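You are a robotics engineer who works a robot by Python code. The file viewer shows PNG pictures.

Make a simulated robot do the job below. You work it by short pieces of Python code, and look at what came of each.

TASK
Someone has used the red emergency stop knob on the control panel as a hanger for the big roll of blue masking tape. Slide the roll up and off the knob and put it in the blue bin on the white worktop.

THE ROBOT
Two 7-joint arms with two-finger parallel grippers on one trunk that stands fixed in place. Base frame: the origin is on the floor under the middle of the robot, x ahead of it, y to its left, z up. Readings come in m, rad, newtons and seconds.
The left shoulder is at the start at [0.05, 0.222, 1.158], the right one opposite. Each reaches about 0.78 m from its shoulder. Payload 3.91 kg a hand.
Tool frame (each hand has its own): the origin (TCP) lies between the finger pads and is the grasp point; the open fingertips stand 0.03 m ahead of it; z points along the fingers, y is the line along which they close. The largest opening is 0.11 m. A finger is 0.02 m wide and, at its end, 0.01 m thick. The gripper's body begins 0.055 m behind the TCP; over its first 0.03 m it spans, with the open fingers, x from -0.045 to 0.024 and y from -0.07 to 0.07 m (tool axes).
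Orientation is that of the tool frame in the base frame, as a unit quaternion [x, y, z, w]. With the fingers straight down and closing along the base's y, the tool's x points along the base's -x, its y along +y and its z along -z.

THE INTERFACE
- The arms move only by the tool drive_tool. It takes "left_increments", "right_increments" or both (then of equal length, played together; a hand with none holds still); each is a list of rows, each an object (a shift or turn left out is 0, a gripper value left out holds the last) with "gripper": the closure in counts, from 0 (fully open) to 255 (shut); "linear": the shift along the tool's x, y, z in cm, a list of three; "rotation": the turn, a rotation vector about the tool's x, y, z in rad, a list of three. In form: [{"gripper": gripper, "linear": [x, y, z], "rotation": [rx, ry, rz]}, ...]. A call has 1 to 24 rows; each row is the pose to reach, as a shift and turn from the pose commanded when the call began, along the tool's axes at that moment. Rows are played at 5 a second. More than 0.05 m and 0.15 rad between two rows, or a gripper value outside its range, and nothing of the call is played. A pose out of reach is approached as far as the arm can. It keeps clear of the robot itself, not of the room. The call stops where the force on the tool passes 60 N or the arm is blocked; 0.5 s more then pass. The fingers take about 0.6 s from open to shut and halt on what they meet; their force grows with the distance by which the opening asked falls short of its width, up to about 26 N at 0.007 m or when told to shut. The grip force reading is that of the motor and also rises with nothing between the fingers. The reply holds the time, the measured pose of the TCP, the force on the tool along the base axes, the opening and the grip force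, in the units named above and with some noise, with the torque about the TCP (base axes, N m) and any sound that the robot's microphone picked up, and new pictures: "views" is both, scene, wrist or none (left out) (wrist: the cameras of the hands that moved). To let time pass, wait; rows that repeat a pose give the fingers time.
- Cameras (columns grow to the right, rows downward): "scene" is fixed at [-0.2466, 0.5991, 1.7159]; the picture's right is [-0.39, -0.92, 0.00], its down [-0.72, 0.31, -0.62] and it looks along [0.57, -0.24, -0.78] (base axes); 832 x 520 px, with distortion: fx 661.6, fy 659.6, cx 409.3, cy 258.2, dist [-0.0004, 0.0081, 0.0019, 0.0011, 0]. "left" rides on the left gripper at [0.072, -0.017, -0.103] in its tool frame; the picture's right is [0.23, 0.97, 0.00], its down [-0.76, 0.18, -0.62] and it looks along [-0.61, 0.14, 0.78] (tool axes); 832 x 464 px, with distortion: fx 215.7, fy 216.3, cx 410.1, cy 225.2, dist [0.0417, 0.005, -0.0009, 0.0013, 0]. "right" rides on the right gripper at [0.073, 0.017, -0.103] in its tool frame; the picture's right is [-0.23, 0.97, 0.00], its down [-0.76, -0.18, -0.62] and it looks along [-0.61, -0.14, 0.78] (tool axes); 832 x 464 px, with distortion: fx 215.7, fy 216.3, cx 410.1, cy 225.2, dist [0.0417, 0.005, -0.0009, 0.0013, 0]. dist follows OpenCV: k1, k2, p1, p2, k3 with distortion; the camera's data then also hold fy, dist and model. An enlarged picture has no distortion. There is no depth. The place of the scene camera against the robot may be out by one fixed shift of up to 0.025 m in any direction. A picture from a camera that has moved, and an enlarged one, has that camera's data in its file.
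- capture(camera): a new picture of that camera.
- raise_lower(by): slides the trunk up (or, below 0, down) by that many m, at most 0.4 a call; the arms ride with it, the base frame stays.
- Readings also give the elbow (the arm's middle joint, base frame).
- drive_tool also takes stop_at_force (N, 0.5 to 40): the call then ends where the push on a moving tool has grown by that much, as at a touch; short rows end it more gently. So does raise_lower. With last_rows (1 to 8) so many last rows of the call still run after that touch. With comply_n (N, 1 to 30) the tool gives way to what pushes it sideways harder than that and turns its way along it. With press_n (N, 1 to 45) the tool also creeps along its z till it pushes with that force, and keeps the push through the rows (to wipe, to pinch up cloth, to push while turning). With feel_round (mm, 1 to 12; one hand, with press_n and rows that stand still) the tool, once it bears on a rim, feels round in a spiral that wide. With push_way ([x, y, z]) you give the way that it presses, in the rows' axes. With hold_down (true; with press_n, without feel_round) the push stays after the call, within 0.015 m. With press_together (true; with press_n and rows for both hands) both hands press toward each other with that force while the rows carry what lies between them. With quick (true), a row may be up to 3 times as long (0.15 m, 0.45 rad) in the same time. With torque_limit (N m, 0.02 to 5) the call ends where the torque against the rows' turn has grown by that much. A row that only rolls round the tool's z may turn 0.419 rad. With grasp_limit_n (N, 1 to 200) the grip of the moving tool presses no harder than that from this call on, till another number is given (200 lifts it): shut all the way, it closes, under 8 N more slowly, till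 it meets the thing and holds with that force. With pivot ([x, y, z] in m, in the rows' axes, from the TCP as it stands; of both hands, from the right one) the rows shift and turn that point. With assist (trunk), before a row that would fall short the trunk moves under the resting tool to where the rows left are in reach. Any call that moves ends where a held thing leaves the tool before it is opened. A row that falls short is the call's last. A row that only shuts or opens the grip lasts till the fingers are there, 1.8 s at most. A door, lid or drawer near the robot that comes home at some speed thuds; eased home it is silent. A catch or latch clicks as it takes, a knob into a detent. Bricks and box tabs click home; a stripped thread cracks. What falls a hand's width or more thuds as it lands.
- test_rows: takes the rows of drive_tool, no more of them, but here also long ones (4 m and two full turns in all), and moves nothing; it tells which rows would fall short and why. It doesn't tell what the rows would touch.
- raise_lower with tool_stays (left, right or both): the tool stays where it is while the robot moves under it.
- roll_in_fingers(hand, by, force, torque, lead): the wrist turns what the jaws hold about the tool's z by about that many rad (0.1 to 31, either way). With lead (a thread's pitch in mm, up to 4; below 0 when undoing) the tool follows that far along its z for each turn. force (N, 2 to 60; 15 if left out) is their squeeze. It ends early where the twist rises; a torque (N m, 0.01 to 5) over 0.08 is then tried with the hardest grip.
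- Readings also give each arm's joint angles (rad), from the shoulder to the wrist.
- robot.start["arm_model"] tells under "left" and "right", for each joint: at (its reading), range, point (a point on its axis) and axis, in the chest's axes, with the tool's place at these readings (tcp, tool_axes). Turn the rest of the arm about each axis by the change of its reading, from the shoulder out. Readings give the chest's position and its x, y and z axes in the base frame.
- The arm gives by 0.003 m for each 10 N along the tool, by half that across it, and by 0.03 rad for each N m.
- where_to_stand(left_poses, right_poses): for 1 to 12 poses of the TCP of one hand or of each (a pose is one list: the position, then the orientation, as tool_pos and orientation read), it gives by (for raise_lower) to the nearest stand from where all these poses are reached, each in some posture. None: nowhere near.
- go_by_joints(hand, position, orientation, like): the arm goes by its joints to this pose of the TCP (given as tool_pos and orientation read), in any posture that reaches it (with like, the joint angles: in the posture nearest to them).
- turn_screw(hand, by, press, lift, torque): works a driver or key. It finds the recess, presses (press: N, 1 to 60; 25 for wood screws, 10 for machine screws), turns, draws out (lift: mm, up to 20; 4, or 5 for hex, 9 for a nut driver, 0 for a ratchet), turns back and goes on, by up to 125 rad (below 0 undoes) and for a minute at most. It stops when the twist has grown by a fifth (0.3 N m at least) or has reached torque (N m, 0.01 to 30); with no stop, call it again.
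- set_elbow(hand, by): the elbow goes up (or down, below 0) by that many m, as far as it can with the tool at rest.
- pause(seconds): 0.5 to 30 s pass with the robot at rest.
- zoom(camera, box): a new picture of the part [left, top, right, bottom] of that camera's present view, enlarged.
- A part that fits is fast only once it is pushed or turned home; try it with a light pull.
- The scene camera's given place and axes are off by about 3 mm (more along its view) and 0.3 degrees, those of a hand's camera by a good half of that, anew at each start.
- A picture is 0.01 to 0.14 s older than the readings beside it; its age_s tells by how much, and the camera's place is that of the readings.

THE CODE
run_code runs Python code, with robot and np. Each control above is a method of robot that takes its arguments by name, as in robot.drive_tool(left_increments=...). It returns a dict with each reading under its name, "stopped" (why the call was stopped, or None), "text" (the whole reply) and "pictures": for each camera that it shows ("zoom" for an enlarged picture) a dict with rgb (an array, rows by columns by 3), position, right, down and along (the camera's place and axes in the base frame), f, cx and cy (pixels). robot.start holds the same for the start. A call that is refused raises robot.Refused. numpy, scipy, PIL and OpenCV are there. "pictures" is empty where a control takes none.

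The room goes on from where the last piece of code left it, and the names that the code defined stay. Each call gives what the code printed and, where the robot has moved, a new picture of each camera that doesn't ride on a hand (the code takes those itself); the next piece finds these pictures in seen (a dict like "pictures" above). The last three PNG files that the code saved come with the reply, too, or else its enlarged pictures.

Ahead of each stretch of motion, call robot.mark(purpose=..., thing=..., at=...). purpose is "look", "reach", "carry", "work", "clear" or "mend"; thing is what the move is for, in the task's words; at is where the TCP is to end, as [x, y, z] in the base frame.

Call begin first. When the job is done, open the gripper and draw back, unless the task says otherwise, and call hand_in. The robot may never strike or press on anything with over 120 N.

Request:
begin()

```text
The code runs in /workdir/runs/start0.
clock: 0.0
left_tool_pos: [0.3381, 0.4613, 1.3096]
left_orientation: [-0.001, 1.0, 0.0, 0.0]
left_wrist_force: [0.4, -0.7, 1.1]
left_moment: [-0.01, 0.01, 0.03]
left_opening: 0.1098
left_grip_force: 0.0
left_joint angles: [2.327, -0.087, 1.391, 1.197, 0.892, 2.011, 1.801]
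left_elbow: [0.2642, 0.2151, 1.3659]
right_tool_pos: [0.2745, 0.0464, 1.2451]
right_orientation: [0.001, 1.0, 0.0, 0.0]
right_wrist_force: [-0.3, 0.0, 0.1]
right_moment: [-0.01, 0.02, -0.02]
right_opening: 0.1101
right_grip_force: 0.1
right_joint angles: [2.29, 0.098, -1.375, 1.548, -0.841, 1.794, -1.529]
right_elbow: [0.2702, -0.233, 1.3554]
trunk travel left (down, up): [-0.4, 0.082]
chest position: [0.0011, -0.0, 1.1566]
chest axes: [[1.0, 0.0, 0.0], [0.0, 1.0, 0.0], [0.0, 0.0, 1.0]]
at 0 s; pictures: scene
```

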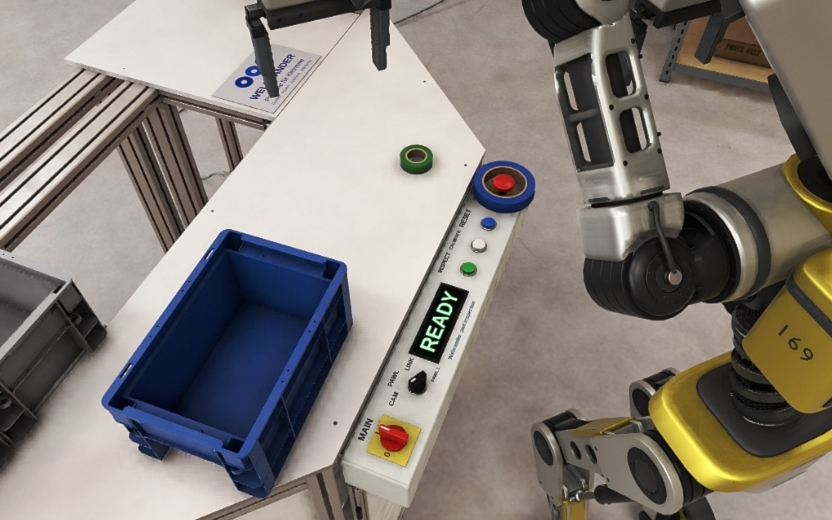

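```python
import json
print({k:v for k,v in robot.start.items() if k not in ('pictures','text')})
from PIL import Image
def save(p,name,scale=1):
    im=Image.fromarray(p['rgb'])
    if scale!=1: im=im.resize((int(im.width*scale),int(im.height*scale)),Image.LANCZOS)
    im.save(name)
L0=robot.capture(camera='left')['pictures']['left']
R0=robot.capture(camera='right')['pictures']['right']
S0=robot.capture(camera='scene')['pictures']['scene']
Z0=robot.zoom(camera='scene',box=[445,140,565,240])['pictures']['zoom']
for p in (L0,R0,S0,Z0): print({k:v for k,v in p.items() if k!='rgb'}, p['rgb'].shape)
save(L0,'L0.png',1.5);save(R0,'R0.png',1.5);save(Z0,'Z0.png')
```

```text
{'stopped': None, 'clock': 0.0, 'left_tool_pos': [0.3381, 0.4613, 1.3096], 'left_orientation': [-0.001, 1.0, 0.0, 0.0], 'left_wrist_force': [0.4, -0.7, 1.1], 'left_moment': [-0.01, 0.01, 0.03], 'left_opening': 0.1098, 'left_grip_force': 0.0, 'left_joint angles': [2.327, -0.087, 1.391, 1.197, 0.892, 2.011, 1.801], 'left_elbow': [0.2642, 0.2151, 1.3659], 'right_tool_pos': [0.2745, 0.0464, 1.2451], 'right_orientation': [0.001, 1.0, 0.0, 0.0], 'right_wrist_force': [-0.3, 0.0, 0.1], 'right_moment': [-0.01, 0.02, -0.02], 'right_opening': 0.1101, 'right_grip_force': 0.1, 'right_joint angles': [2.29, 0.098, -1.375, 1.548, -0.841, 1.794, -1.529], 'right_elbow': [0.2702, -0.233, 1.3554], 'trunk travel left (down, up)': [-0.4, 0.082], 'chest position': [0.0011, -0.0, 1.1566], 'chest axes': [[1.0, 0.0, 0.0], [0.0, 1.0, 0.0], [0.0, 0.0, 1.0]], 'arm_model': {'left': {'at': [2.3274, -0.08692, 1.3905, 1.19695, 0.89274, 2.00992, 1.80188], 'range': [[-1.15192, 2.96706], [-0.40143, 2.56563], [-2.56563, 2.56563], [0.03491, 2.51327], [-2.86234, 2.86234], [-2.00713, 2.00713], [-3.00197, 3.00197]], 'point': [[0.05, 0.1578, 0.0],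 [0.05, 0.2222, 0.0], [0.1147, 0.2145, 0.0611], [0.2644, 0.216, 0.2073], [0.2974, 0.2884, 0.2579], [0.3381, 0.4609, 0.3413], [0.3381, 0.4609, 0.2863]], 'axis': [[0.0, -1.0, 0.0], [-0.6864, 0.0, 0.7272], [-0.7244, 0.0867, -0.6839], [-0.6866, -0.1787, 0.7047], [-0.2077, -0.8807, -0.4257], [-0.9733, 0.2295, 0.0], [-0.0001, -0.0006, 1.0]], 'slides': [False, False, False, False, False, False, False], 'tcp': [0.3381, 0.461, 0.1513], 'tool_axes': [[-1.0, 0.0004, -0.0001], [0.0004, 1.0, 0.0006], [0.0001, 0.0006, -1.0]]}, 'right': {'at': [2.29005, 0.09791, -1.3748, 1.54828, -0.84038, 1.7949, -1.52961], 'range': [[-1.15192, 2.96706], [-0.40143, 2.56563], [-2.56563, 2.56563], [0.03491, 2.51327], [-2.86234, 2.86234], [-2.00713, 2.00713], [-3.00197, 3.00197]], 'point': [[0.05, -0.1578, 0.0], [0.05, -0.2222, 0.0], [0.1168, -0.231, 0.0585], [0.2717, -0.2318, 0.1993], [0.2831, -0.1445, 0.233], [0.2754, 0.0462, 0.277], [0.2754, 0.0463, 0.222]], 'axis': [[0.0, -1.0, 0.0], [0.6588, 0.0, -0.7523], [0.7487, -0.0978, 0.6556], [-0.6605, -0.1939, 0.7254], [-0.0393, 0.9737, 0.2245], [-0.9992, -0.0401, -0.0008], [0.0007, 0.0023, -1.0]], 'slides': [False, False, False, False, False, False, False], 'tcp': [0.2755, 0.0467, 0.087], 'tool_axes': [[-1.0, 0.0011, -0.0007], [0.0011, 1.0, 0.0023], [0.0007, 0.0023, -1.0]]}}}
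{'position': array([0.2642, 0.4443, 1.4128]), 'right': array([-2.253e-01,  9.742e-01,  8.000e-04]), 'down': array([0.7628, 0.1759, 0.6223]), 'along': array([ 0.6061,  0.1409, -0.7828]), 'f': 215.7, 'cx': 410.1, 'cy': 225.2, 'fy': 216.3, 'dist': array([ 0.0417,  0.005 , -0.0009,  0.0013,  0.    ]), 'model': 'radial', 'age_s': 0.033} (464, 832, 3)
{'position': array([0.2019, 0.0642, 1.3489]), 'right': array([0.226 , 0.9741, 0.0017]), 'down': array([ 0.7608, -0.1777,  0.6241]), 'along': array([ 0.6083, -0.1398, -0.7813]), 'f': 215.7, 'cx': 410.1, 'cy': 225.2, 'fy': 216.3, 'dist': array([ 0.0417,  0.005 , -0.0009,  0.0013,  0.    ]), 'model': 'radial', 'age_s': 0.019} (464, 832, 3)
{'position': array([-0.2466,  0.5991,  1.7159]), 'right': array([-0.3928, -0.9196,  0.    ]), 'down': array([-0.7212,  0.3081, -0.6204]), 'along': array([ 0.5706, -0.2437, -0.7843]), 'f': 661.6, 'cx': 409.3, 'cy': 258.2, 'fy': 659.6, 'dist': array([-0.0004,  0.0081,  0.0019,  0.0011,  0.    ]), 'model': 'radial', 'age_s': 0.117} (520, 832, 3)
{'position': array([-0.2466,  0.5991,  1.7159]), 'right': array([-0.3928, -0.9196,  0.    ]), 'down': array([-0.7212,  0.3081, -0.6204]), 'along': array([ 0.5706, -0.2437, -0.7843]), 'f': 3414.4, 'cx': -78.0, 'cy': 612.4, 'age_s': 0.117} (518, 832, 3)
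at 0 s; pictures: L0.png, R0.png, Z0.png
```

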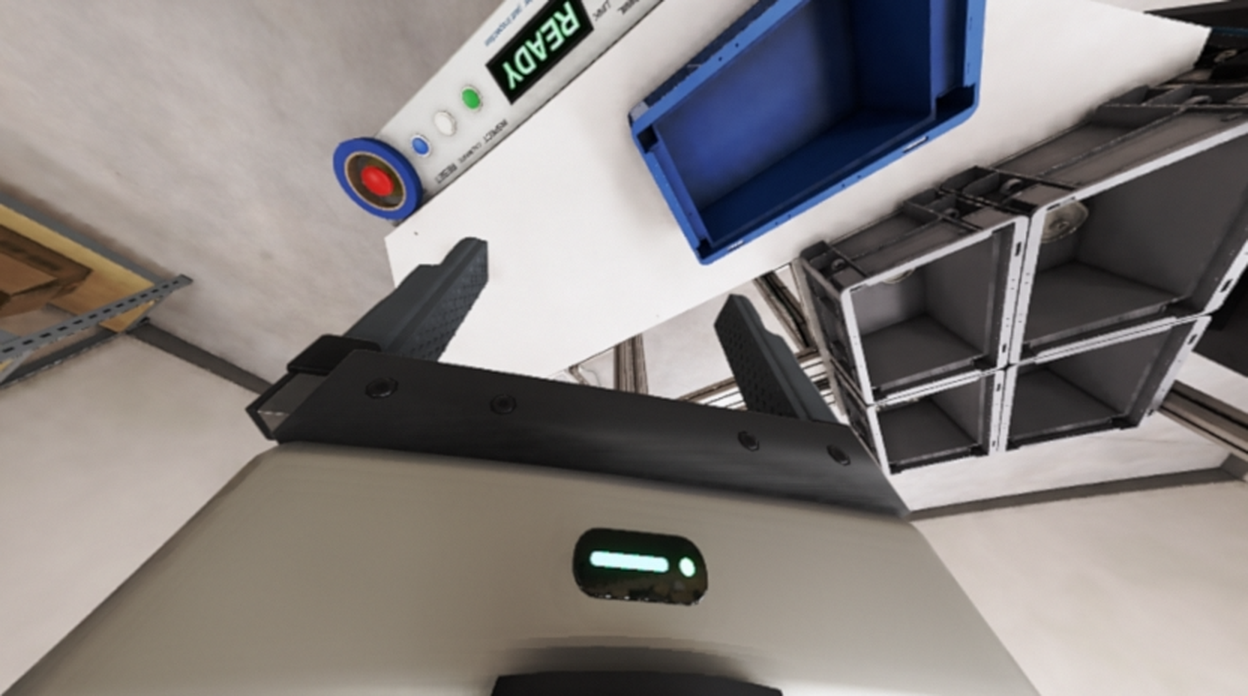

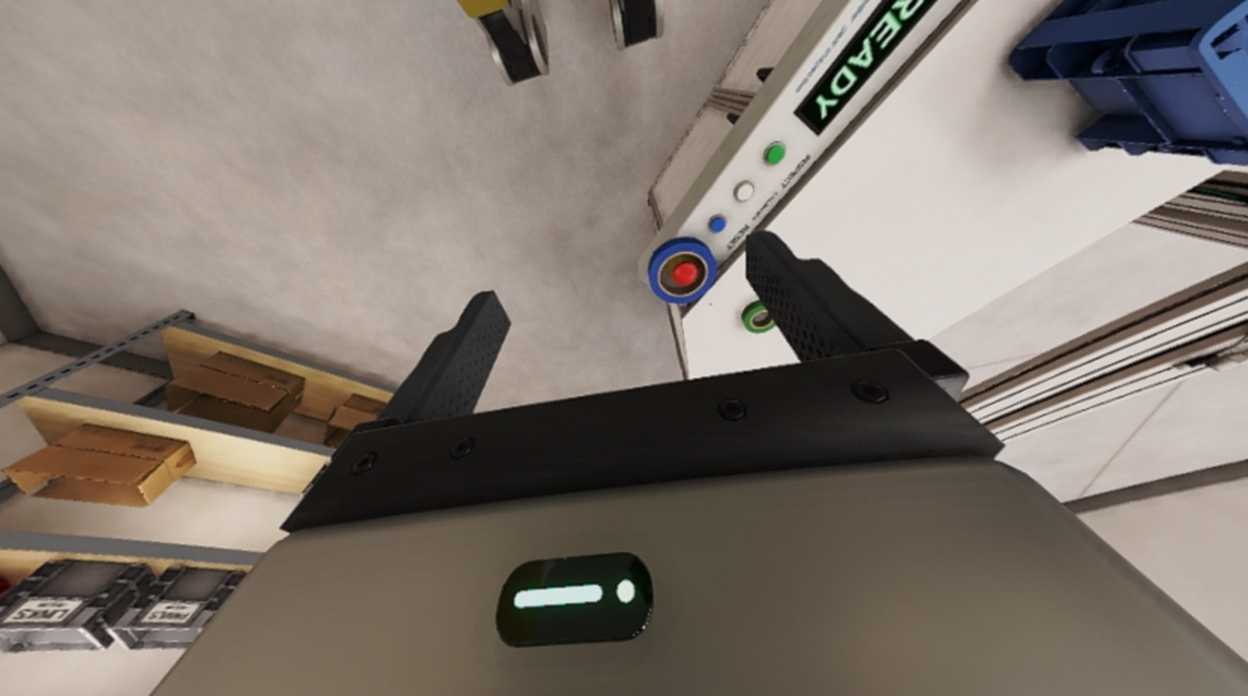

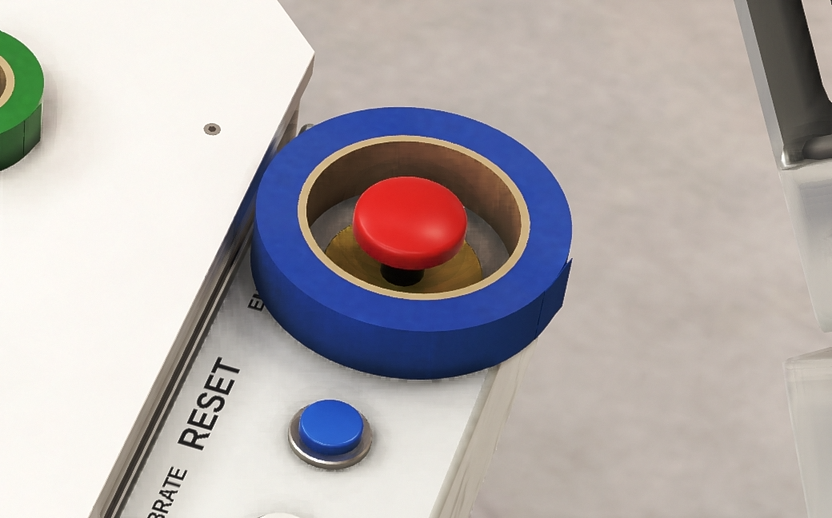

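```python
ZL=robot.zoom(camera='left',box=[205,45,345,160])['pictures']['zoom']
ZR=robot.zoom(camera='right',box=[410,90,540,220])['pictures']['zoom']
ZS=robot.zoom(camera='scene',box=[390,130,560,300])['pictures']['zoom']
for p in (ZL,ZR,ZS): print({k:v for k,v in p.items() if k!='rgb'}, p['rgb'].shape)
save(ZL,'ZL.png',1.5);save(ZR,'ZR.png',1.5);save(ZS,'ZS.png',1.5)
```

```text
{'position': array([0.2642, 0.4443, 1.4128]), 'right': array([-2.253e-01,  9.742e-01,  8.000e-04]), 'down': array([0.7628, 0.1759, 0.6223]), 'along': array([ 0.6061,  0.1409, -0.7828]), 'f': 892.0, 'cx': 954.5, 'cy': 718.3, 'age_s': 0.033} (461, 832, 3)
{'position': array([0.2019, 0.0642, 1.3489]), 'right': array([0.226 , 0.9741, 0.0017]), 'down': array([ 0.7608, -0.1777,  0.6241]), 'along': array([ 0.6083, -0.1398, -0.7813]), 'f': 780.2, 'cx': 185.3, 'cy': 479.0, 'age_s': 0.019} (461, 832, 3)
{'position': array([-0.2466,  0.5991,  1.7159]), 'right': array([-0.3928, -0.9196,  0.    ]), 'down': array([-0.7212,  0.3081, -0.6204]), 'along': array([ 0.5706, -0.2437, -0.7843]), 'f': 2009.7, 'cx': 216.5, 'cy': 390.9, 'age_s': 0.117} (518, 832, 3)
at 0 s; pictures: ZL.png, ZR.png, ZS.png
```

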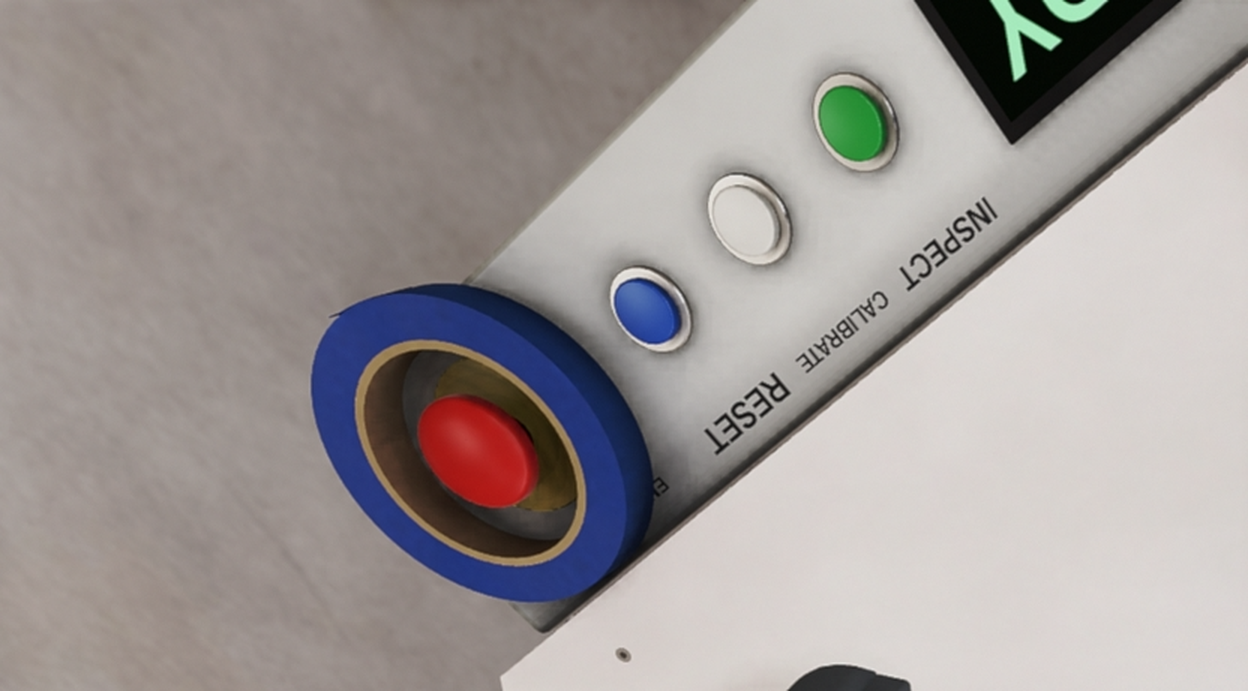

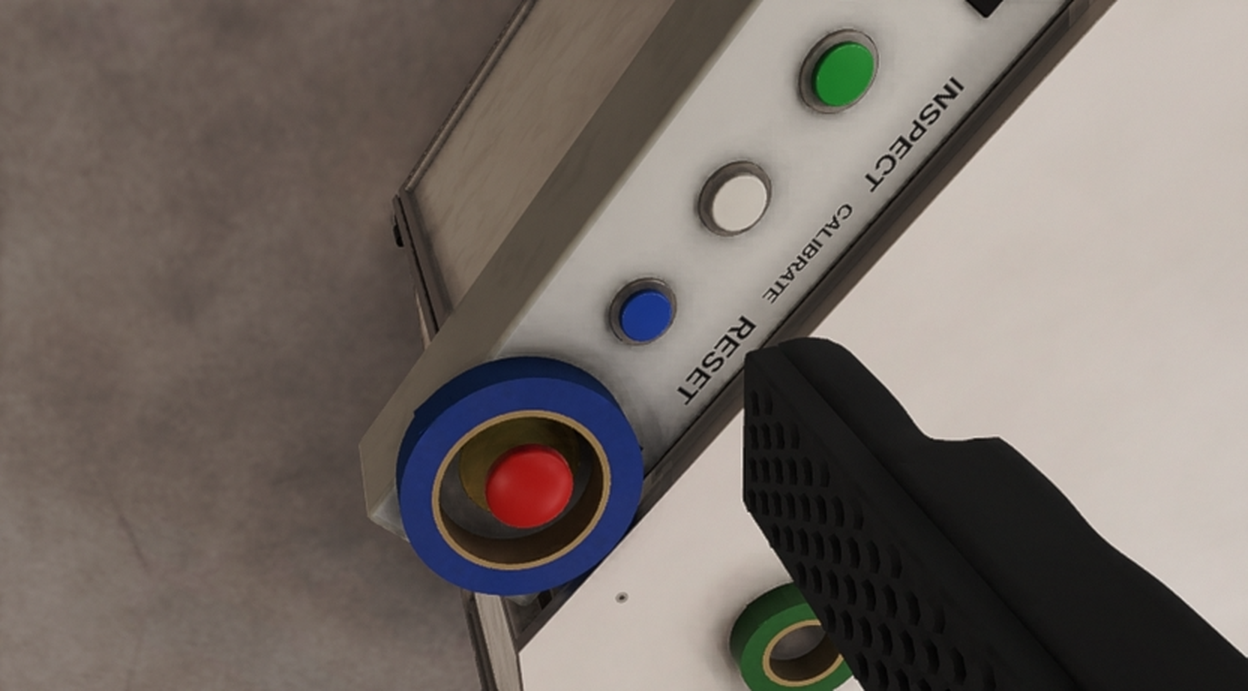

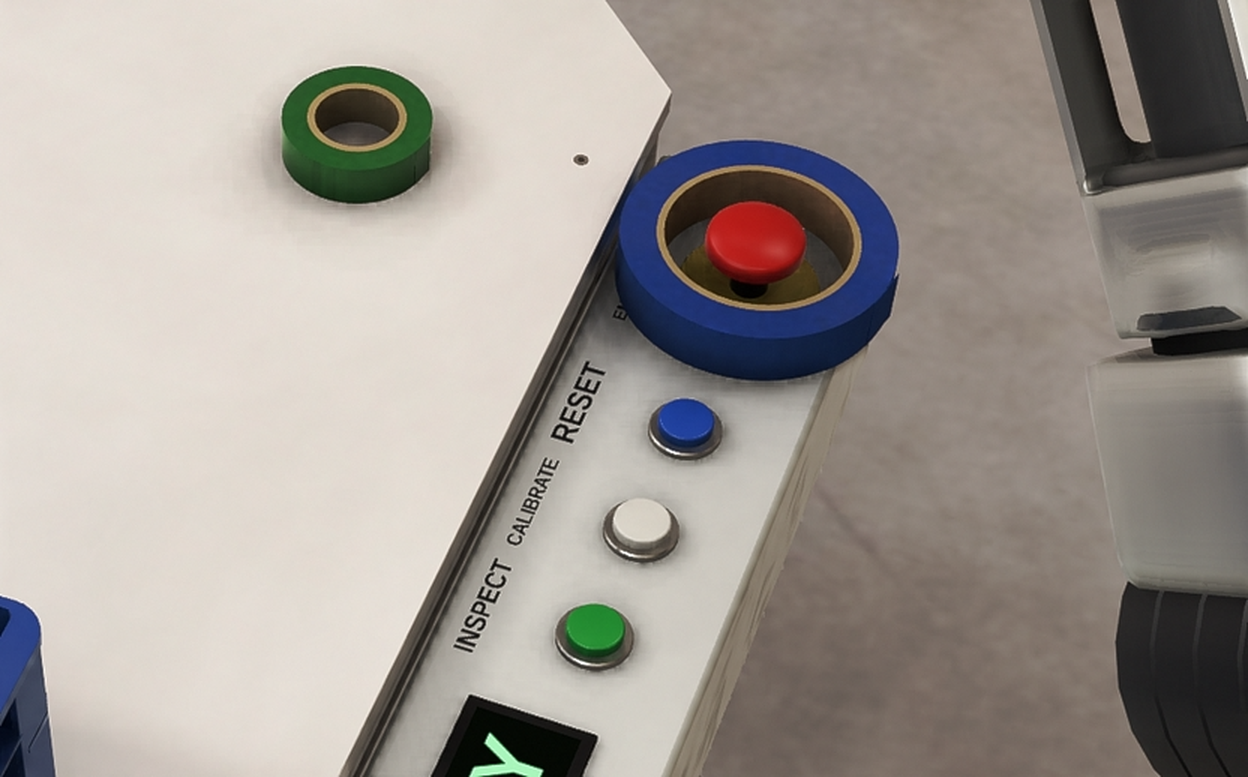

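```python
import cv2
from scipy.optimize import least_squares
from scipy.spatial.transform import Rotation as Rot
np.set_printoptions(precision=4,suppress=True)
def ray(p,u,v):
    fx=p['f'];fy=p.get('fy',fx)
    if 'dist' in p:
        K=np.array([[fx,0,p['cx']],[0,fy,p['cy']],[0,0,1.]])
        x,y=cv2.undistortPoints(np.array([[[u,v]]],float),K,np.array(p['dist'],float))[0,0]
    else: x,y=(u-p['cx'])/fx,(v-p['cy'])/fy
    d=x*np.array(p['right'])+y*np.array(p['down'])+np.array(p['along'])
    return np.array(p['position'],float),d/np.linalg.norm(d)
def proj(p,X):
    X=np.atleast_2d(X)-np.array(p['position'])
    c=np.stack([X@p['right'],X@p['down'],X@p['along']],1)
    fx=p['f'];fy=p.get('fy',fx)
    x=c[:,0]/c[:,2];y=c[:,1]/c[:,2]
    if 'dist' in p:
        k1,k2,p1,p2,k3=p['dist'];r2=x*x+y*y
        f=1+k1*r2+k2*r2**2+k3*r2**3
        x,y=x*f+2*p1*x*y+p2*(r2+2*x*x),y*f+p1*(r2+2*y*y)+2*p2*x*y
    return np.stack([fx*x+p['cx'],fy*y+p['cy']],1)
def tri(rs):
    A=np.zeros((3,3));b=np.zeros(3)
    for o,d in rs:
        M=np.eye(3)-np.outer(d,d);A+=M;b+=M@o
    X=np.linalg.solve(A,b)
    return X,[float(np.linalg.norm((np.eye(3)-np.outer(d,d))@(X-o))) for o,d in rs]
def r15(p,u,v): return ray(p,(u+.5)/1.5-.5,(v+.5)/1.5-.5)
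F={'blue':((644,311),(647,316),(686,421)),
'white':((743,218),(739,204),(642,520)),
'green':((850,123),(844,74),(595,627)),
'screw':((623,655),(621,597),(581,160)),
'corner':((500,677),(521,650),(671,93)),
'disp':((1012,144),(987,18),(470,695)),
'knob':((474,452),(529,488),(756,236)),
'ringc':((470,452),(521,490),(759,237)),
'T':((712,440),(686,394),(597,368)),
}
for k,(a,b,c) in F.items():
    X,e=tri([r15(ZL,*a),r15(ZR,*b)])
    X3,e3=tri([r15(ZL,*a),r15(ZR,*b),r15(ZS,*c)])
    o,d=r15(ZS,*c); off=(np.eye(3)-np.outer(d,d))@(X-o)
    print(k,X,np.round(e,4),X3,np.round(e3,4),off)
```

```text
blue [0.4134 0.1794 0.8464] [0.0007 0.0007] [0.4104 0.176  0.8477] [0.005  0.0034 0.0079] [0.0071 0.0101 0.0003]
white [0.375  0.2175 0.8463] [0.0003 0.0003] [0.3721 0.2141 0.8481] [0.0048 0.0032 0.0076] [ 0.0064  0.0102 -0.0001]
green [0.3367 0.256  0.8459] [0.0013 0.0013] [0.334  0.2524 0.8477] [0.0053 0.0029 0.0076] [ 0.0063  0.0102 -0.    ]
screw [0.5477 0.1593 0.8582] [0.0003 0.0003] [0.5433 0.1564 0.861 ] [0.0053 0.0027 0.0077] [0.0065 0.0105 0.0005]
corner [0.5686 0.1076 0.8591] [0.0008 0.0008] [0.5643 0.1048 0.8615] [0.0054 0.0029 0.008 ] [0.007  0.0104 0.0005]
disp [0.3309 0.3093 0.8404] [0.0013 0.0013] [0.328  0.3054 0.8425] [0.0057 0.0028 0.008 ] [0.0065 0.0109 0.0005]
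knob [0.4727 0.1196 0.8665] [0.0003 0.0003] [0.4693 0.1166 0.8689] [0.005  0.003  0.0077] [ 0.0063  0.0103 -0.0007]
ringc [0.4743 0.1163 0.8636] [0.0002 0.0002] [0.4711 0.1135 0.8656] [0.0046 0.0031 0.0073] [ 0.0062  0.0097 -0.0004]
T [0.4564 0.1969 0.8403] [0.0007 0.0007] [0.4526 0.1933 0.8429] [0.0056 0.0031 0.0084] [0.007  0.0113 0.0003]
at 0 s; pictures: none, as the robot has not moved
```

```python
off=np.array([0.0065,0.0104,0.0001])
def fix(p):
    q=dict(p);q['position']=np.array(p['position'])+off;return q
S0c,Z0c,ZSc=fix(S0),fix(Z0),fix(ZS)
# cardboard rim pixels
def rimmask(p):
    hsv=cv2.cvtColor(p['rgb'],cv2.COLOR_RGB2HSV)
    return hsv
for nm,p,pts in (('ZL',ZL,[(362,410),(581,490),(420,346)]),('ZR',ZR,[(436,500),(607,480),(520,414)]),('Z0',Z0,[(302*1.5,212*1.5),(525*1.5,225*1.5),(410*1.5,137*1.5)])):
    hsv=rimmask(p)
    print(nm,[hsv[int(v/1.5),int(u/1.5)] for u,v in pts])
def holecontour(p,seed):
    hsv=cv2.cvtColor(p['rgb'],cv2.COLOR_RGB2HSV)
    m=((hsv[...,0]>100)&(hsv[...,0]<130)&(hsv[...,1]>90)).astype(np.uint8)
    cs,h=cv2.findContours(m,cv2.RETR_CCOMP,cv2.CHAIN_APPROX_NONE)
    ins=[(cv2.contourArea(c),c) for c in cs if cv2.pointPolygonTest(c,seed,False)>0]
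    ins.sort(key=lambda t:t[0])
    return ins[0][1][:,0].astype(float),ins[-1][1][:,0].astype(float)
C={}
for nm,p,seed in (('ZL',ZL,(315,301)),('ZR',ZR,(350,326)),('Z0',Z0c,(410,215))):
    C[nm]=(p,)+holecontour(p,seed);print(nm,len(C[nm][1]),len(C[nm][2]))
def nrm(a,b):
    n=np.array([a,b,1.]);return n/np.linalg.norm(n)
def onplane(p,uv,c,n):
    x=(uv[:,0]-p['cx'])/p['f'];y=(uv[:,1]-p['cy'])/p['f']
    d=x[:,None]*p['right']+y[:,None]*p['down']+p['along']
    t=((c-p['position'])@n)/(d@n)
    return p['position']+t[:,None]*d
def res(x):
    c=x[:3];n=nrm(x[3],x[4]);r=x[5]
    return np.concatenate([np.linalg.norm(onplane(p,i,c,n)-c,axis=1)-r for p,i,o in C.values()])
s=least_squares(res,[.474,.116,.864,0,0,.04],loss='soft_l1',f_scale=.0005)
print(s.x,np.std(s.fun));rc=s.x[:3];rn=nrm(*s.x[3:5]);print(rn,np.degrees(np.arccos(rn[2])))
for nm,(p,i,o) in C.items():
    r=np.linalg.norm(onplane(p,o,rc,rn)-rc,axis=1);print(nm,np.percentile(r,[5,15,30,50,70,95]))
ZB=robot.zoom(camera='scene',box=[80,215,380,510])['pictures']['zoom']
ZBL=robot.zoom(camera='left',box=[400,0,680,190])['pictures']['zoom']
save(ZB,'ZB.png',1.5);save(ZBL,'ZBL.png',1.5)
```

```text
ZL [array([ 19, 105, 155], dtype=uint8), array([ 19, 115, 153], dtype=uint8), array([ 19, 115, 151], dtype=uint8)]
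ZR [array([ 18, 124, 134], dtype=uint8), array([ 18, 127, 139], dtype=uint8), array([ 18, 124, 134], dtype=uint8)]
Z0 [array([ 19,  88, 205], dtype=uint8), array([ 18,  90, 204], dtype=uint8), array([ 19,  85, 200], dtype=uint8)]
ZL 428 611
ZR 326 460
Z0 574 947
[ 0.4771  0.1157  0.862  -0.001  -0.01    0.0413] 0.0003492824136909065
[-0.001  -0.01    0.9999] 0.5744417255985388
ZL [0.0547 0.0548 0.055  0.0553 0.0632 0.0686]
ZR [0.0546 0.0549 0.0555 0.0564 0.0612 0.0657]
Z0 [0.0548 0.0551 0.0553 0.0582 0.0688 0.0777]
at 0 s; pictures: ZB.png, ZBL.png
```

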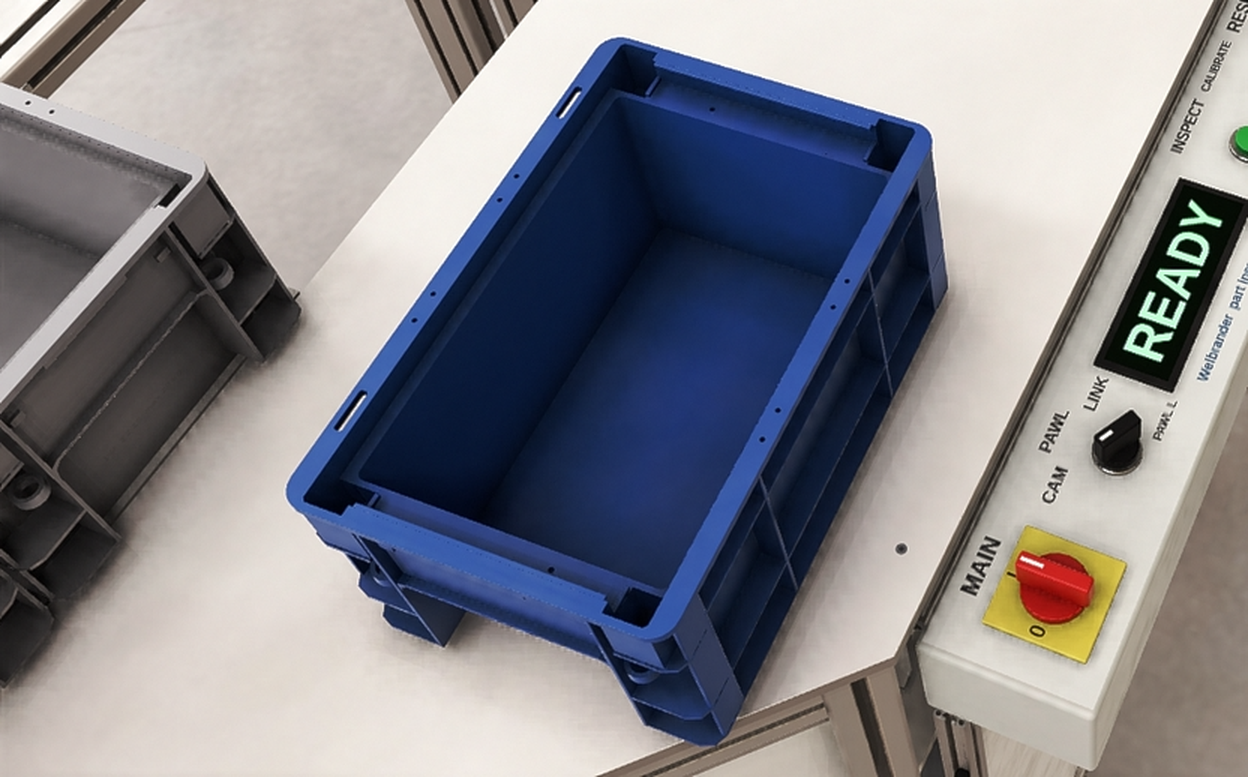

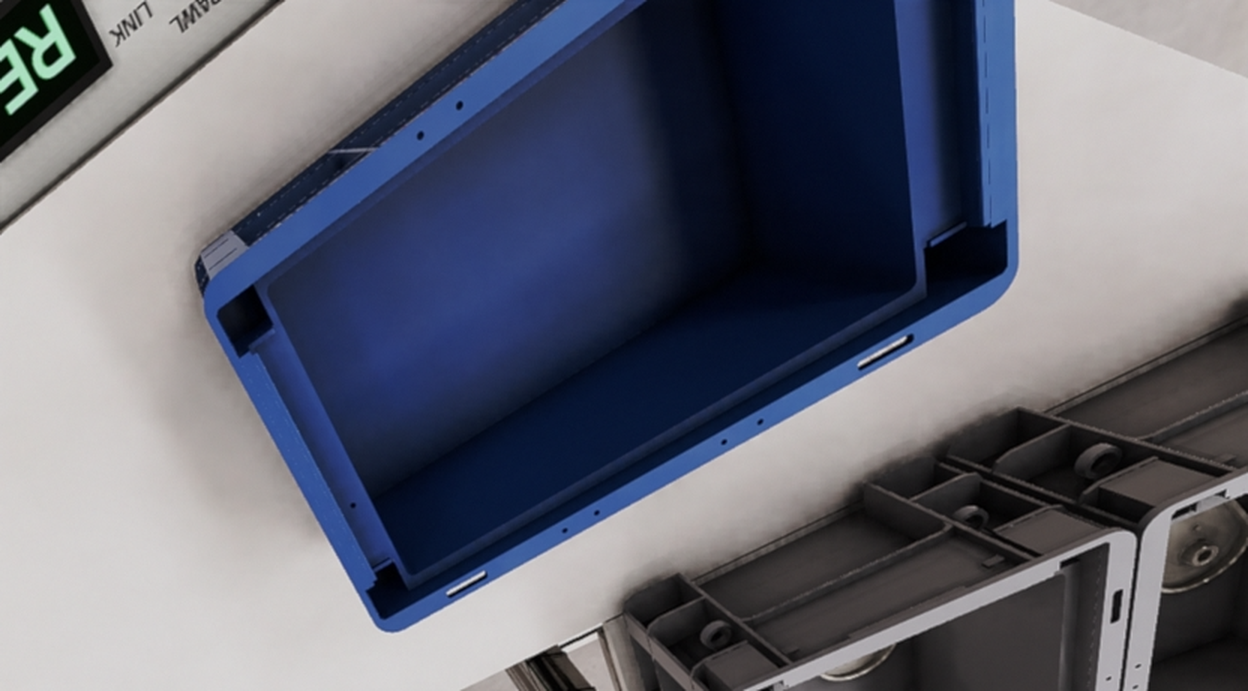

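```python
ZBc=fix(ZB)
B={'h1':((420,135),(847,281)),'h2':((459,105),(833,307)),
'h3':((565,530),(516,176)),'h4':((597,513),(499,200)),'h5':((724,442),(433,294)),'h6':((760,422),(415,320)),
'ledgehole':((353,505),(712,109)),
'inFarL':((410,588),(617,95)),'inNearL':((915,289),(357,477)),'floorFar':((372,497),(661,224))}
for k,(a,c) in B.items():
    X,e=tri([r15(ZBL,*a),r15(ZBc,*c)]);print(k,X,np.round(e,4))
def atz(r,z):
    o,d=r;return o+d*(z-o[2])/d[2]
# knob silhouette
def redc(p,seed):
    hsv=cv2.cvtColor(p['rgb'],cv2.COLOR_RGB2HSV)
    m=(((hsv[...,0]<6)|(hsv[...,0]>170))&(hsv[...,1]>110)&(hsv[...,2]>70)).astype(np.uint8)
    cs,h=cv2.findContours(m,cv2.RETR_EXTERNAL,cv2.CHAIN_APPROX_NONE)
    return max(cs,key=cv2.contourArea)[:,0].astype(float)
K={nm:(C[nm][0],redc(C[nm][0],None)) for nm in C}
def resk(x): return np.concatenate([np.linalg.norm(onplane(p,i,x[:3],np.array([0,0,1.]))-x[:3],axis=1)-x[3] for p,i in K.values()])
s=least_squares(resk,[.473,.119,.866,.02]);print('knob',s.x,np.std(s.fun));kc=s.x[:3]
ZF=robot.zoom(camera='scene',box=[220,0,420,125])['pictures']['zoom']
save(ZF,'ZF.png',1.5)
ZFR=robot.zoom(camera='right',box=[230,130,660,330])['pictures']['zoom']
save(ZFR,'ZFR.png',1.5)
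ZFL=robot.zoom(camera='left',box=[160,120,600,330])['pictures']['zoom']
save(ZFL,'ZFL.png',1.5)
```

```text
h1 [0.2337 0.5394 0.9998] [0.0001 0.0001]
h2 [0.2221 0.5502 0.9998] [0.0001 0.0001]
h3 [0.3602 0.6746 0.9997] [0.0007 0.0007]
h4 [0.3489 0.6857 0.9995] [0.0005 0.0005]
h5 [0.3055 0.7263 0.9993] [0.0005 0.0005]
h6 [0.294  0.7369 0.9994] [0.0004 0.0004]
ledgehole [0.3764 0.5702 0.9848] [0.0005 0.0005]
inFarL [0.4113 0.6164 0.9809] [0.0016 0.0016]
inNearL [0.2318 0.7792 0.9824] [0.0001 0.0001]
floorFar [0.399  0.6143 0.8712] [0.0013 0.0013]
knob [0.4739 0.1195 0.8637 0.021 ] 0.0011606781267734503
at 0 s; pictures: ZF.png, ZFR.png, ZFL.png
```

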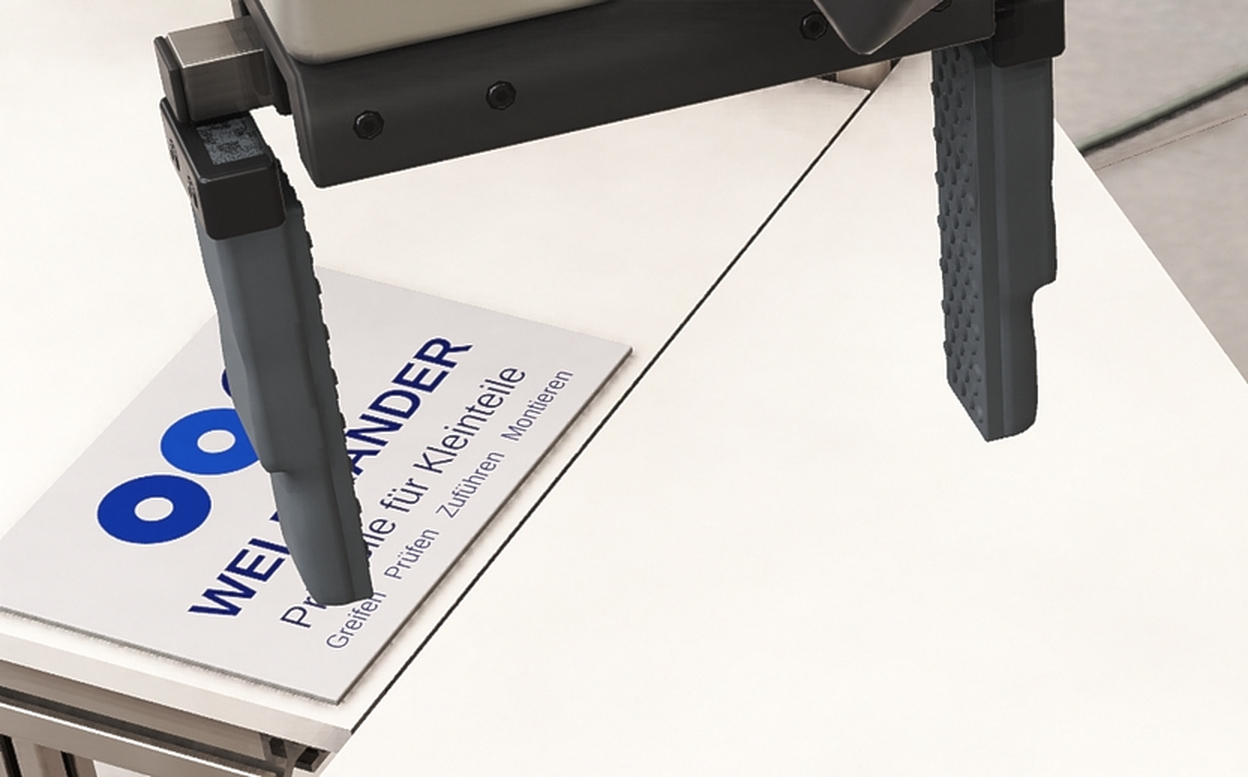

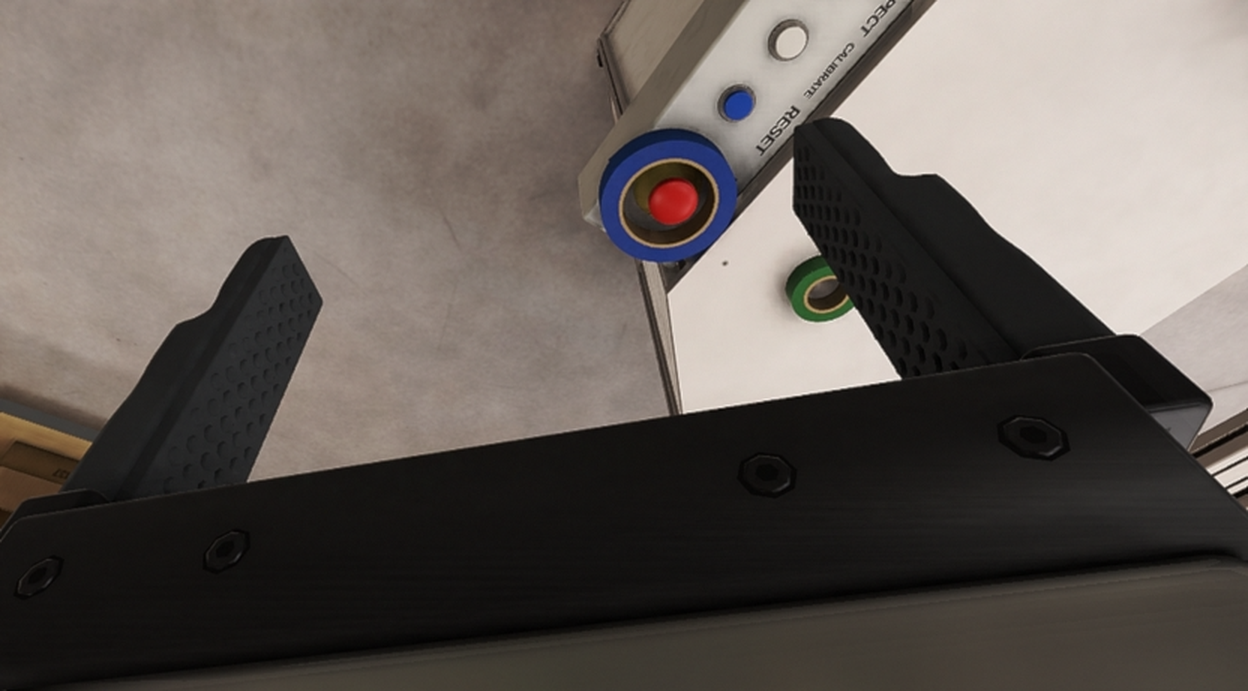

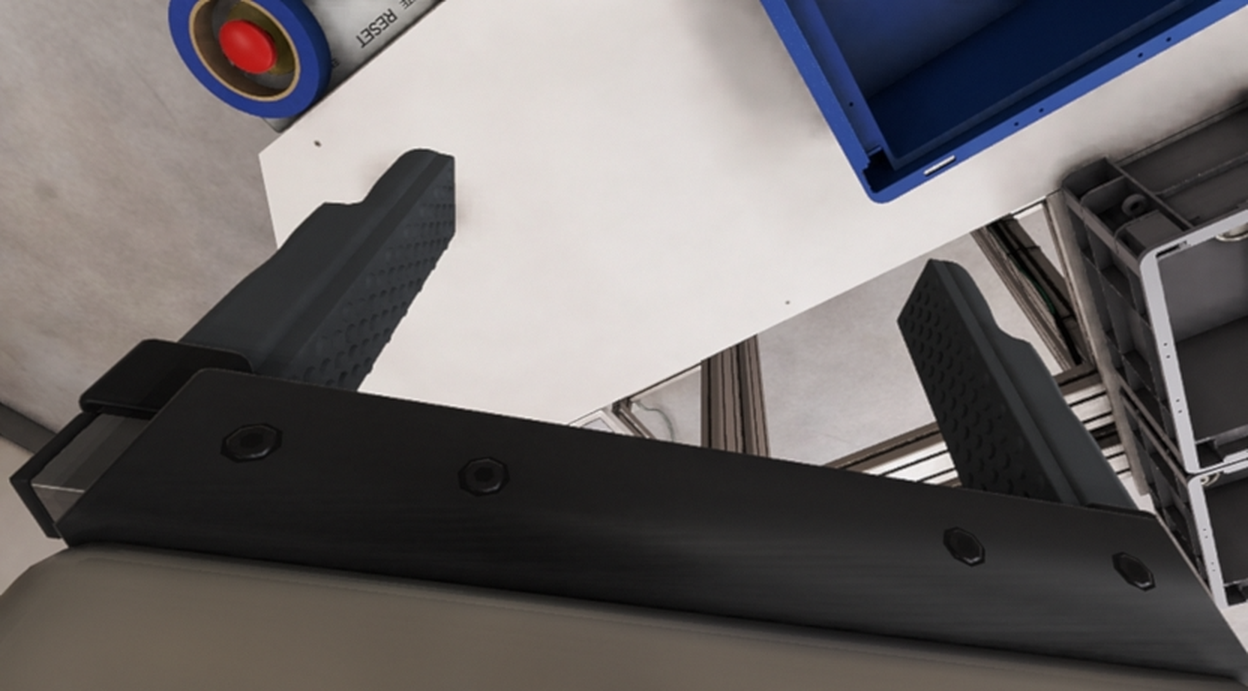

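```python
from scipy.spatial.transform import Slerp
from scipy.interpolate import CubicSpline
ub=np.array([0.728,-0.685,0]);ub/=np.linalg.norm(ub)   # bin's long axis, also about the panel's
wb=np.array([-ub[1],ub[0],0])
binc=np.array([0.2638,0.6384,0])
def toolR(u,tilt=0):
    y=-u;z=np.array([0,0,-1.]);x=np.cross(y,z)
    return Rot.from_matrix(np.stack([x,y,z],1))*Rot.from_rotvec([0,tilt,0])
cmd={'p':np.array(robot.start['left_tool_pos']),'R':Rot.from_quat(robot.start['left_orientation'])}
def rows_for(Ps,Rs,Gs):
    out=[];Ri=cmd['R'].inv()
    for P,R_,g in zip(Ps,Rs,Gs):
        r={'linear':[round(float(v),3) for v in Ri.apply(P-cmd['p'])*100],'rotation':[round(float(v),5) for v in (Ri*R_).as_rotvec()]}
        if g is not None: r['gripper']=int(round(g))
        out.append(r)
    return out
def bez(cp,n,ease=True):
    cp=np.array(cp);t=np.linspace(0,1,400);k=len(cp)-1
    from math import comb
    X=sum(comb(k,i)*((t**i)*((1-t)**(k-i)))[:,None]*cp[i] for i in range(k+1))
    s=np.r_[0,np.cumsum(np.linalg.norm(np.diff(X,axis=0),axis=1))]
    tt=np.linspace(0,1,401);v=np.minimum(1,np.minimum(tt/.25,(1-tt)/.3));v=np.sin(v*np.pi/2)+.05
    c=np.r_[0,np.cumsum((v[1:]+v[:-1])/2)];c/=c[-1]
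    f=np.interp(np.arange(1,n+1)/n,tt,c)
    return np.stack([np.interp(f*s[-1],s,X[:,j]) for j in range(3)],1),f
def show(r):
    print({k:v for k,v in r.items() if k.startswith('left') or k in('stopped','clock','chest position')})
    print([l for l in r['text'].split('\n') if not l.startswith(('left_','right_','chest','trunk','clock'))])
rc2=np.array([0.476,0.116,0.863])
G=rc2+0.046*ub;G[2]=0.875
Rg=toolR(ub)
H=G+[0,0,0.05]
Ps,f=bez([cmd['p'],cmd['p']+[0.09,-0.13,-0.08],H+[0,0,0.16],H],18)
sl=Slerp([0,1],Rot.concatenate([cmd['R'],Rg]))
ff=np.clip(f/0.9,0,1)
rows1=rows_for(Ps,sl(ff),185*np.clip(f/0.8,0,1))
print(G,np.linalg.norm(np.diff(Ps,axis=0),axis=1).max())
print(robot.test_rows(left_increments=rows1)['text'])
Pb=binc+0.046*ub+0.015*wb;Pb[2]=0.904
way=[H,G,G+[0,0,0.2],Pb+[0,0,0.17],Pb]
print(robot.test_rows(left_increments=rows_for(way,[Rg]*5,[185]*5))['text'])
```

```text
[0.5095 0.0845 0.875 ] 0.04038494039855482
left hand would fall short: row 4, 5, 6, 7, 8, 9, 10, 11, 12, 13, 14, 15, 16, 17, 18 (row 4: the arm would meet the other arm; short by 0.015 m and 0.017 rad; another posture of the arm reaches the last pose; with assist the robot looks for a place from which the rows are in reach)
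left hand would fall short: row 1, 2, 3, 4 (row 1: the arm would meet the other arm; short by 0.492 m and 0.716 rad; another posture of the arm reaches the last pose; with assist the robot looks for a place from which the rows are in reach)
at 0 s; pictures: scene
```

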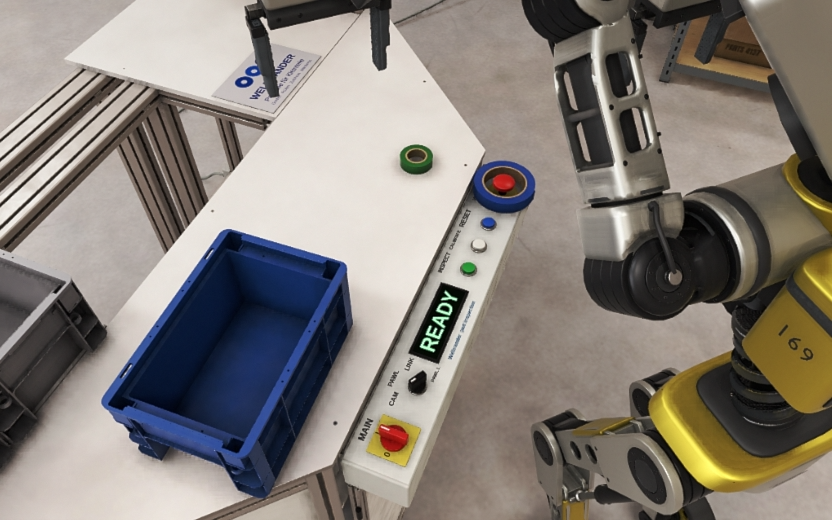

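```python
p0=cmd['p']
def short(t): return t.split('\n')[0][:330]
for nm,cp in {'down first':[p0,p0+[0.10,0,-0.2],H+[0.0,0.1,0.1],H],
              'out first':[p0,p0+[0.22,0,-0.1],H+[0.05,0.05,0.14],H],
              'out/down':[p0,p0+[0.2,-0.02,-0.25],H+[0.03,0.05,0.12],H]}.items():
    Ps,f=bez(cp,19)
    for fr in (0.5,0.9):
        rows=rows_for(Ps,sl(np.clip(f/fr,0,1)),185*np.clip(f/0.8,0,1))
        print(nm,fr,short(robot.test_rows(left_increments=rows)['text']))
Rr0=Rot.from_quat(robot.start['right_orientation'])
Ps,f=bez([p0,p0+[0.09,-0.13,-0.08],H+[0,0,0.16],H],18)
for d in ([0,-0.08,0],[0,-0.12,0],[0,-0.16,0],[0,-0.2,-0.03]):
    fr=np.clip(f/0.6,0,1);fr=fr
    rr=[{'linear':list(map(float,Rr0.inv().apply(np.array(d)*a)*100))} for a in fr]
    print(d,short(robot.test_rows(left_increments=rows1,right_increments=rr)['text']))
```

```text
down first 0.5 left hand would fall short: row 9, 10, 11, 12, 13, 14, 15, 16, 17, 18, 19 (row 9: the arm would meet the other arm; short by 0.025 m and 0.07 rad; another posture of the arm reaches the last pose; with assist the robot looks for a place from which the rows are in reach)
down first 0.9 left hand would fall short: row 11, 12, 13, 14, 15, 16, 17, 18, 19 (row 11: the arm would meet the other arm; short by 0.028 m and 0.035 rad; another posture of the arm reaches the last pose; with assist the robot looks for a place from which the rows are in reach)
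out first 0.5 left hand would fall short: row 8, 9, 10, 11, 12, 13, 14, 15, 16, 17, 18, 19 (row 8: the arm would meet the other arm; short by 0.027 m and 0.07 rad; another posture of the arm reaches the last pose; with assist the robot looks for a place from which the rows are in reach)
out first 0.9 left hand would fall short: row 10, 11, 12, 13, 14, 15, 16, 17, 18, 19 (row 10: the arm would meet the other arm; short by 0.039 m and 0.052 rad; another posture of the arm reaches the last pose; with assist the robot looks for a place from which the rows are in reach)
out/down 0.5 left hand would fall short: row 9, 10, 11, 12, 13, 14, 15, 16, 17, 18, 19 (row 9: the arm would meet the other arm; short by 0.04 m and 0.105 rad; another posture of the arm reaches the last pose; with assist the robot looks for a place from which the rows are in reach)
out/down 0.9 left hand would fall short: row 10, 11, 12, 13, 14, 15, 16, 17, 18, 19 (row 10: the arm would meet the other arm; short by 0.01 m and 0.017 rad; another posture of the arm reaches the last pose; with assist the robot looks for a place from which the rows are in reach)
[0, -0.08, 0] left hand would fall short: row 5, 6, 7, 8, 9, 10, 11, 12, 13, 14, 15, 16, 17, 18 (row 5: the arm would meet the robot's body; short by 0.028 m and 0.035 rad; another posture of the arm reaches the last pose; with assist the robot looks for a place from which the rows are in reach)
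[0, -0.12, 0] left hand would fall short: row 5, 6, 7, 8, 9, 10, 11, 12, 13, 14, 15, 16, 17, 18 (row 5: the arm would meet the robot's body; short by 0.028 m and 0.035 rad; another posture of the arm reaches the last pose; with assist the robot looks for a place from which the rows are in reach)
[0, -0.16, 0] left hand would fall short: row 5, 6, 7, 8, 9, 10, 11, 12, 13, 14, 15, 16, 17, 18 (row 5: the arm would meet the robot's body; short by 0.028 m and 0.035 rad; another posture of the arm reaches the last pose; with assist the robot looks for a place from which the rows are in reach)
[0, -0.2, -0.03] left hand would fall short: row 5, 6, 7, 8, 9, 10, 11, 12, 13, 14, 15, 16, 17, 18 (row 5: the arm would meet the robot's body; short by 0.028 m and 0.035 rad; another posture of the arm reaches the last pose; with assist the robot looks for a place from which the rows are in reach)
at 0 s; pictures: scene
```

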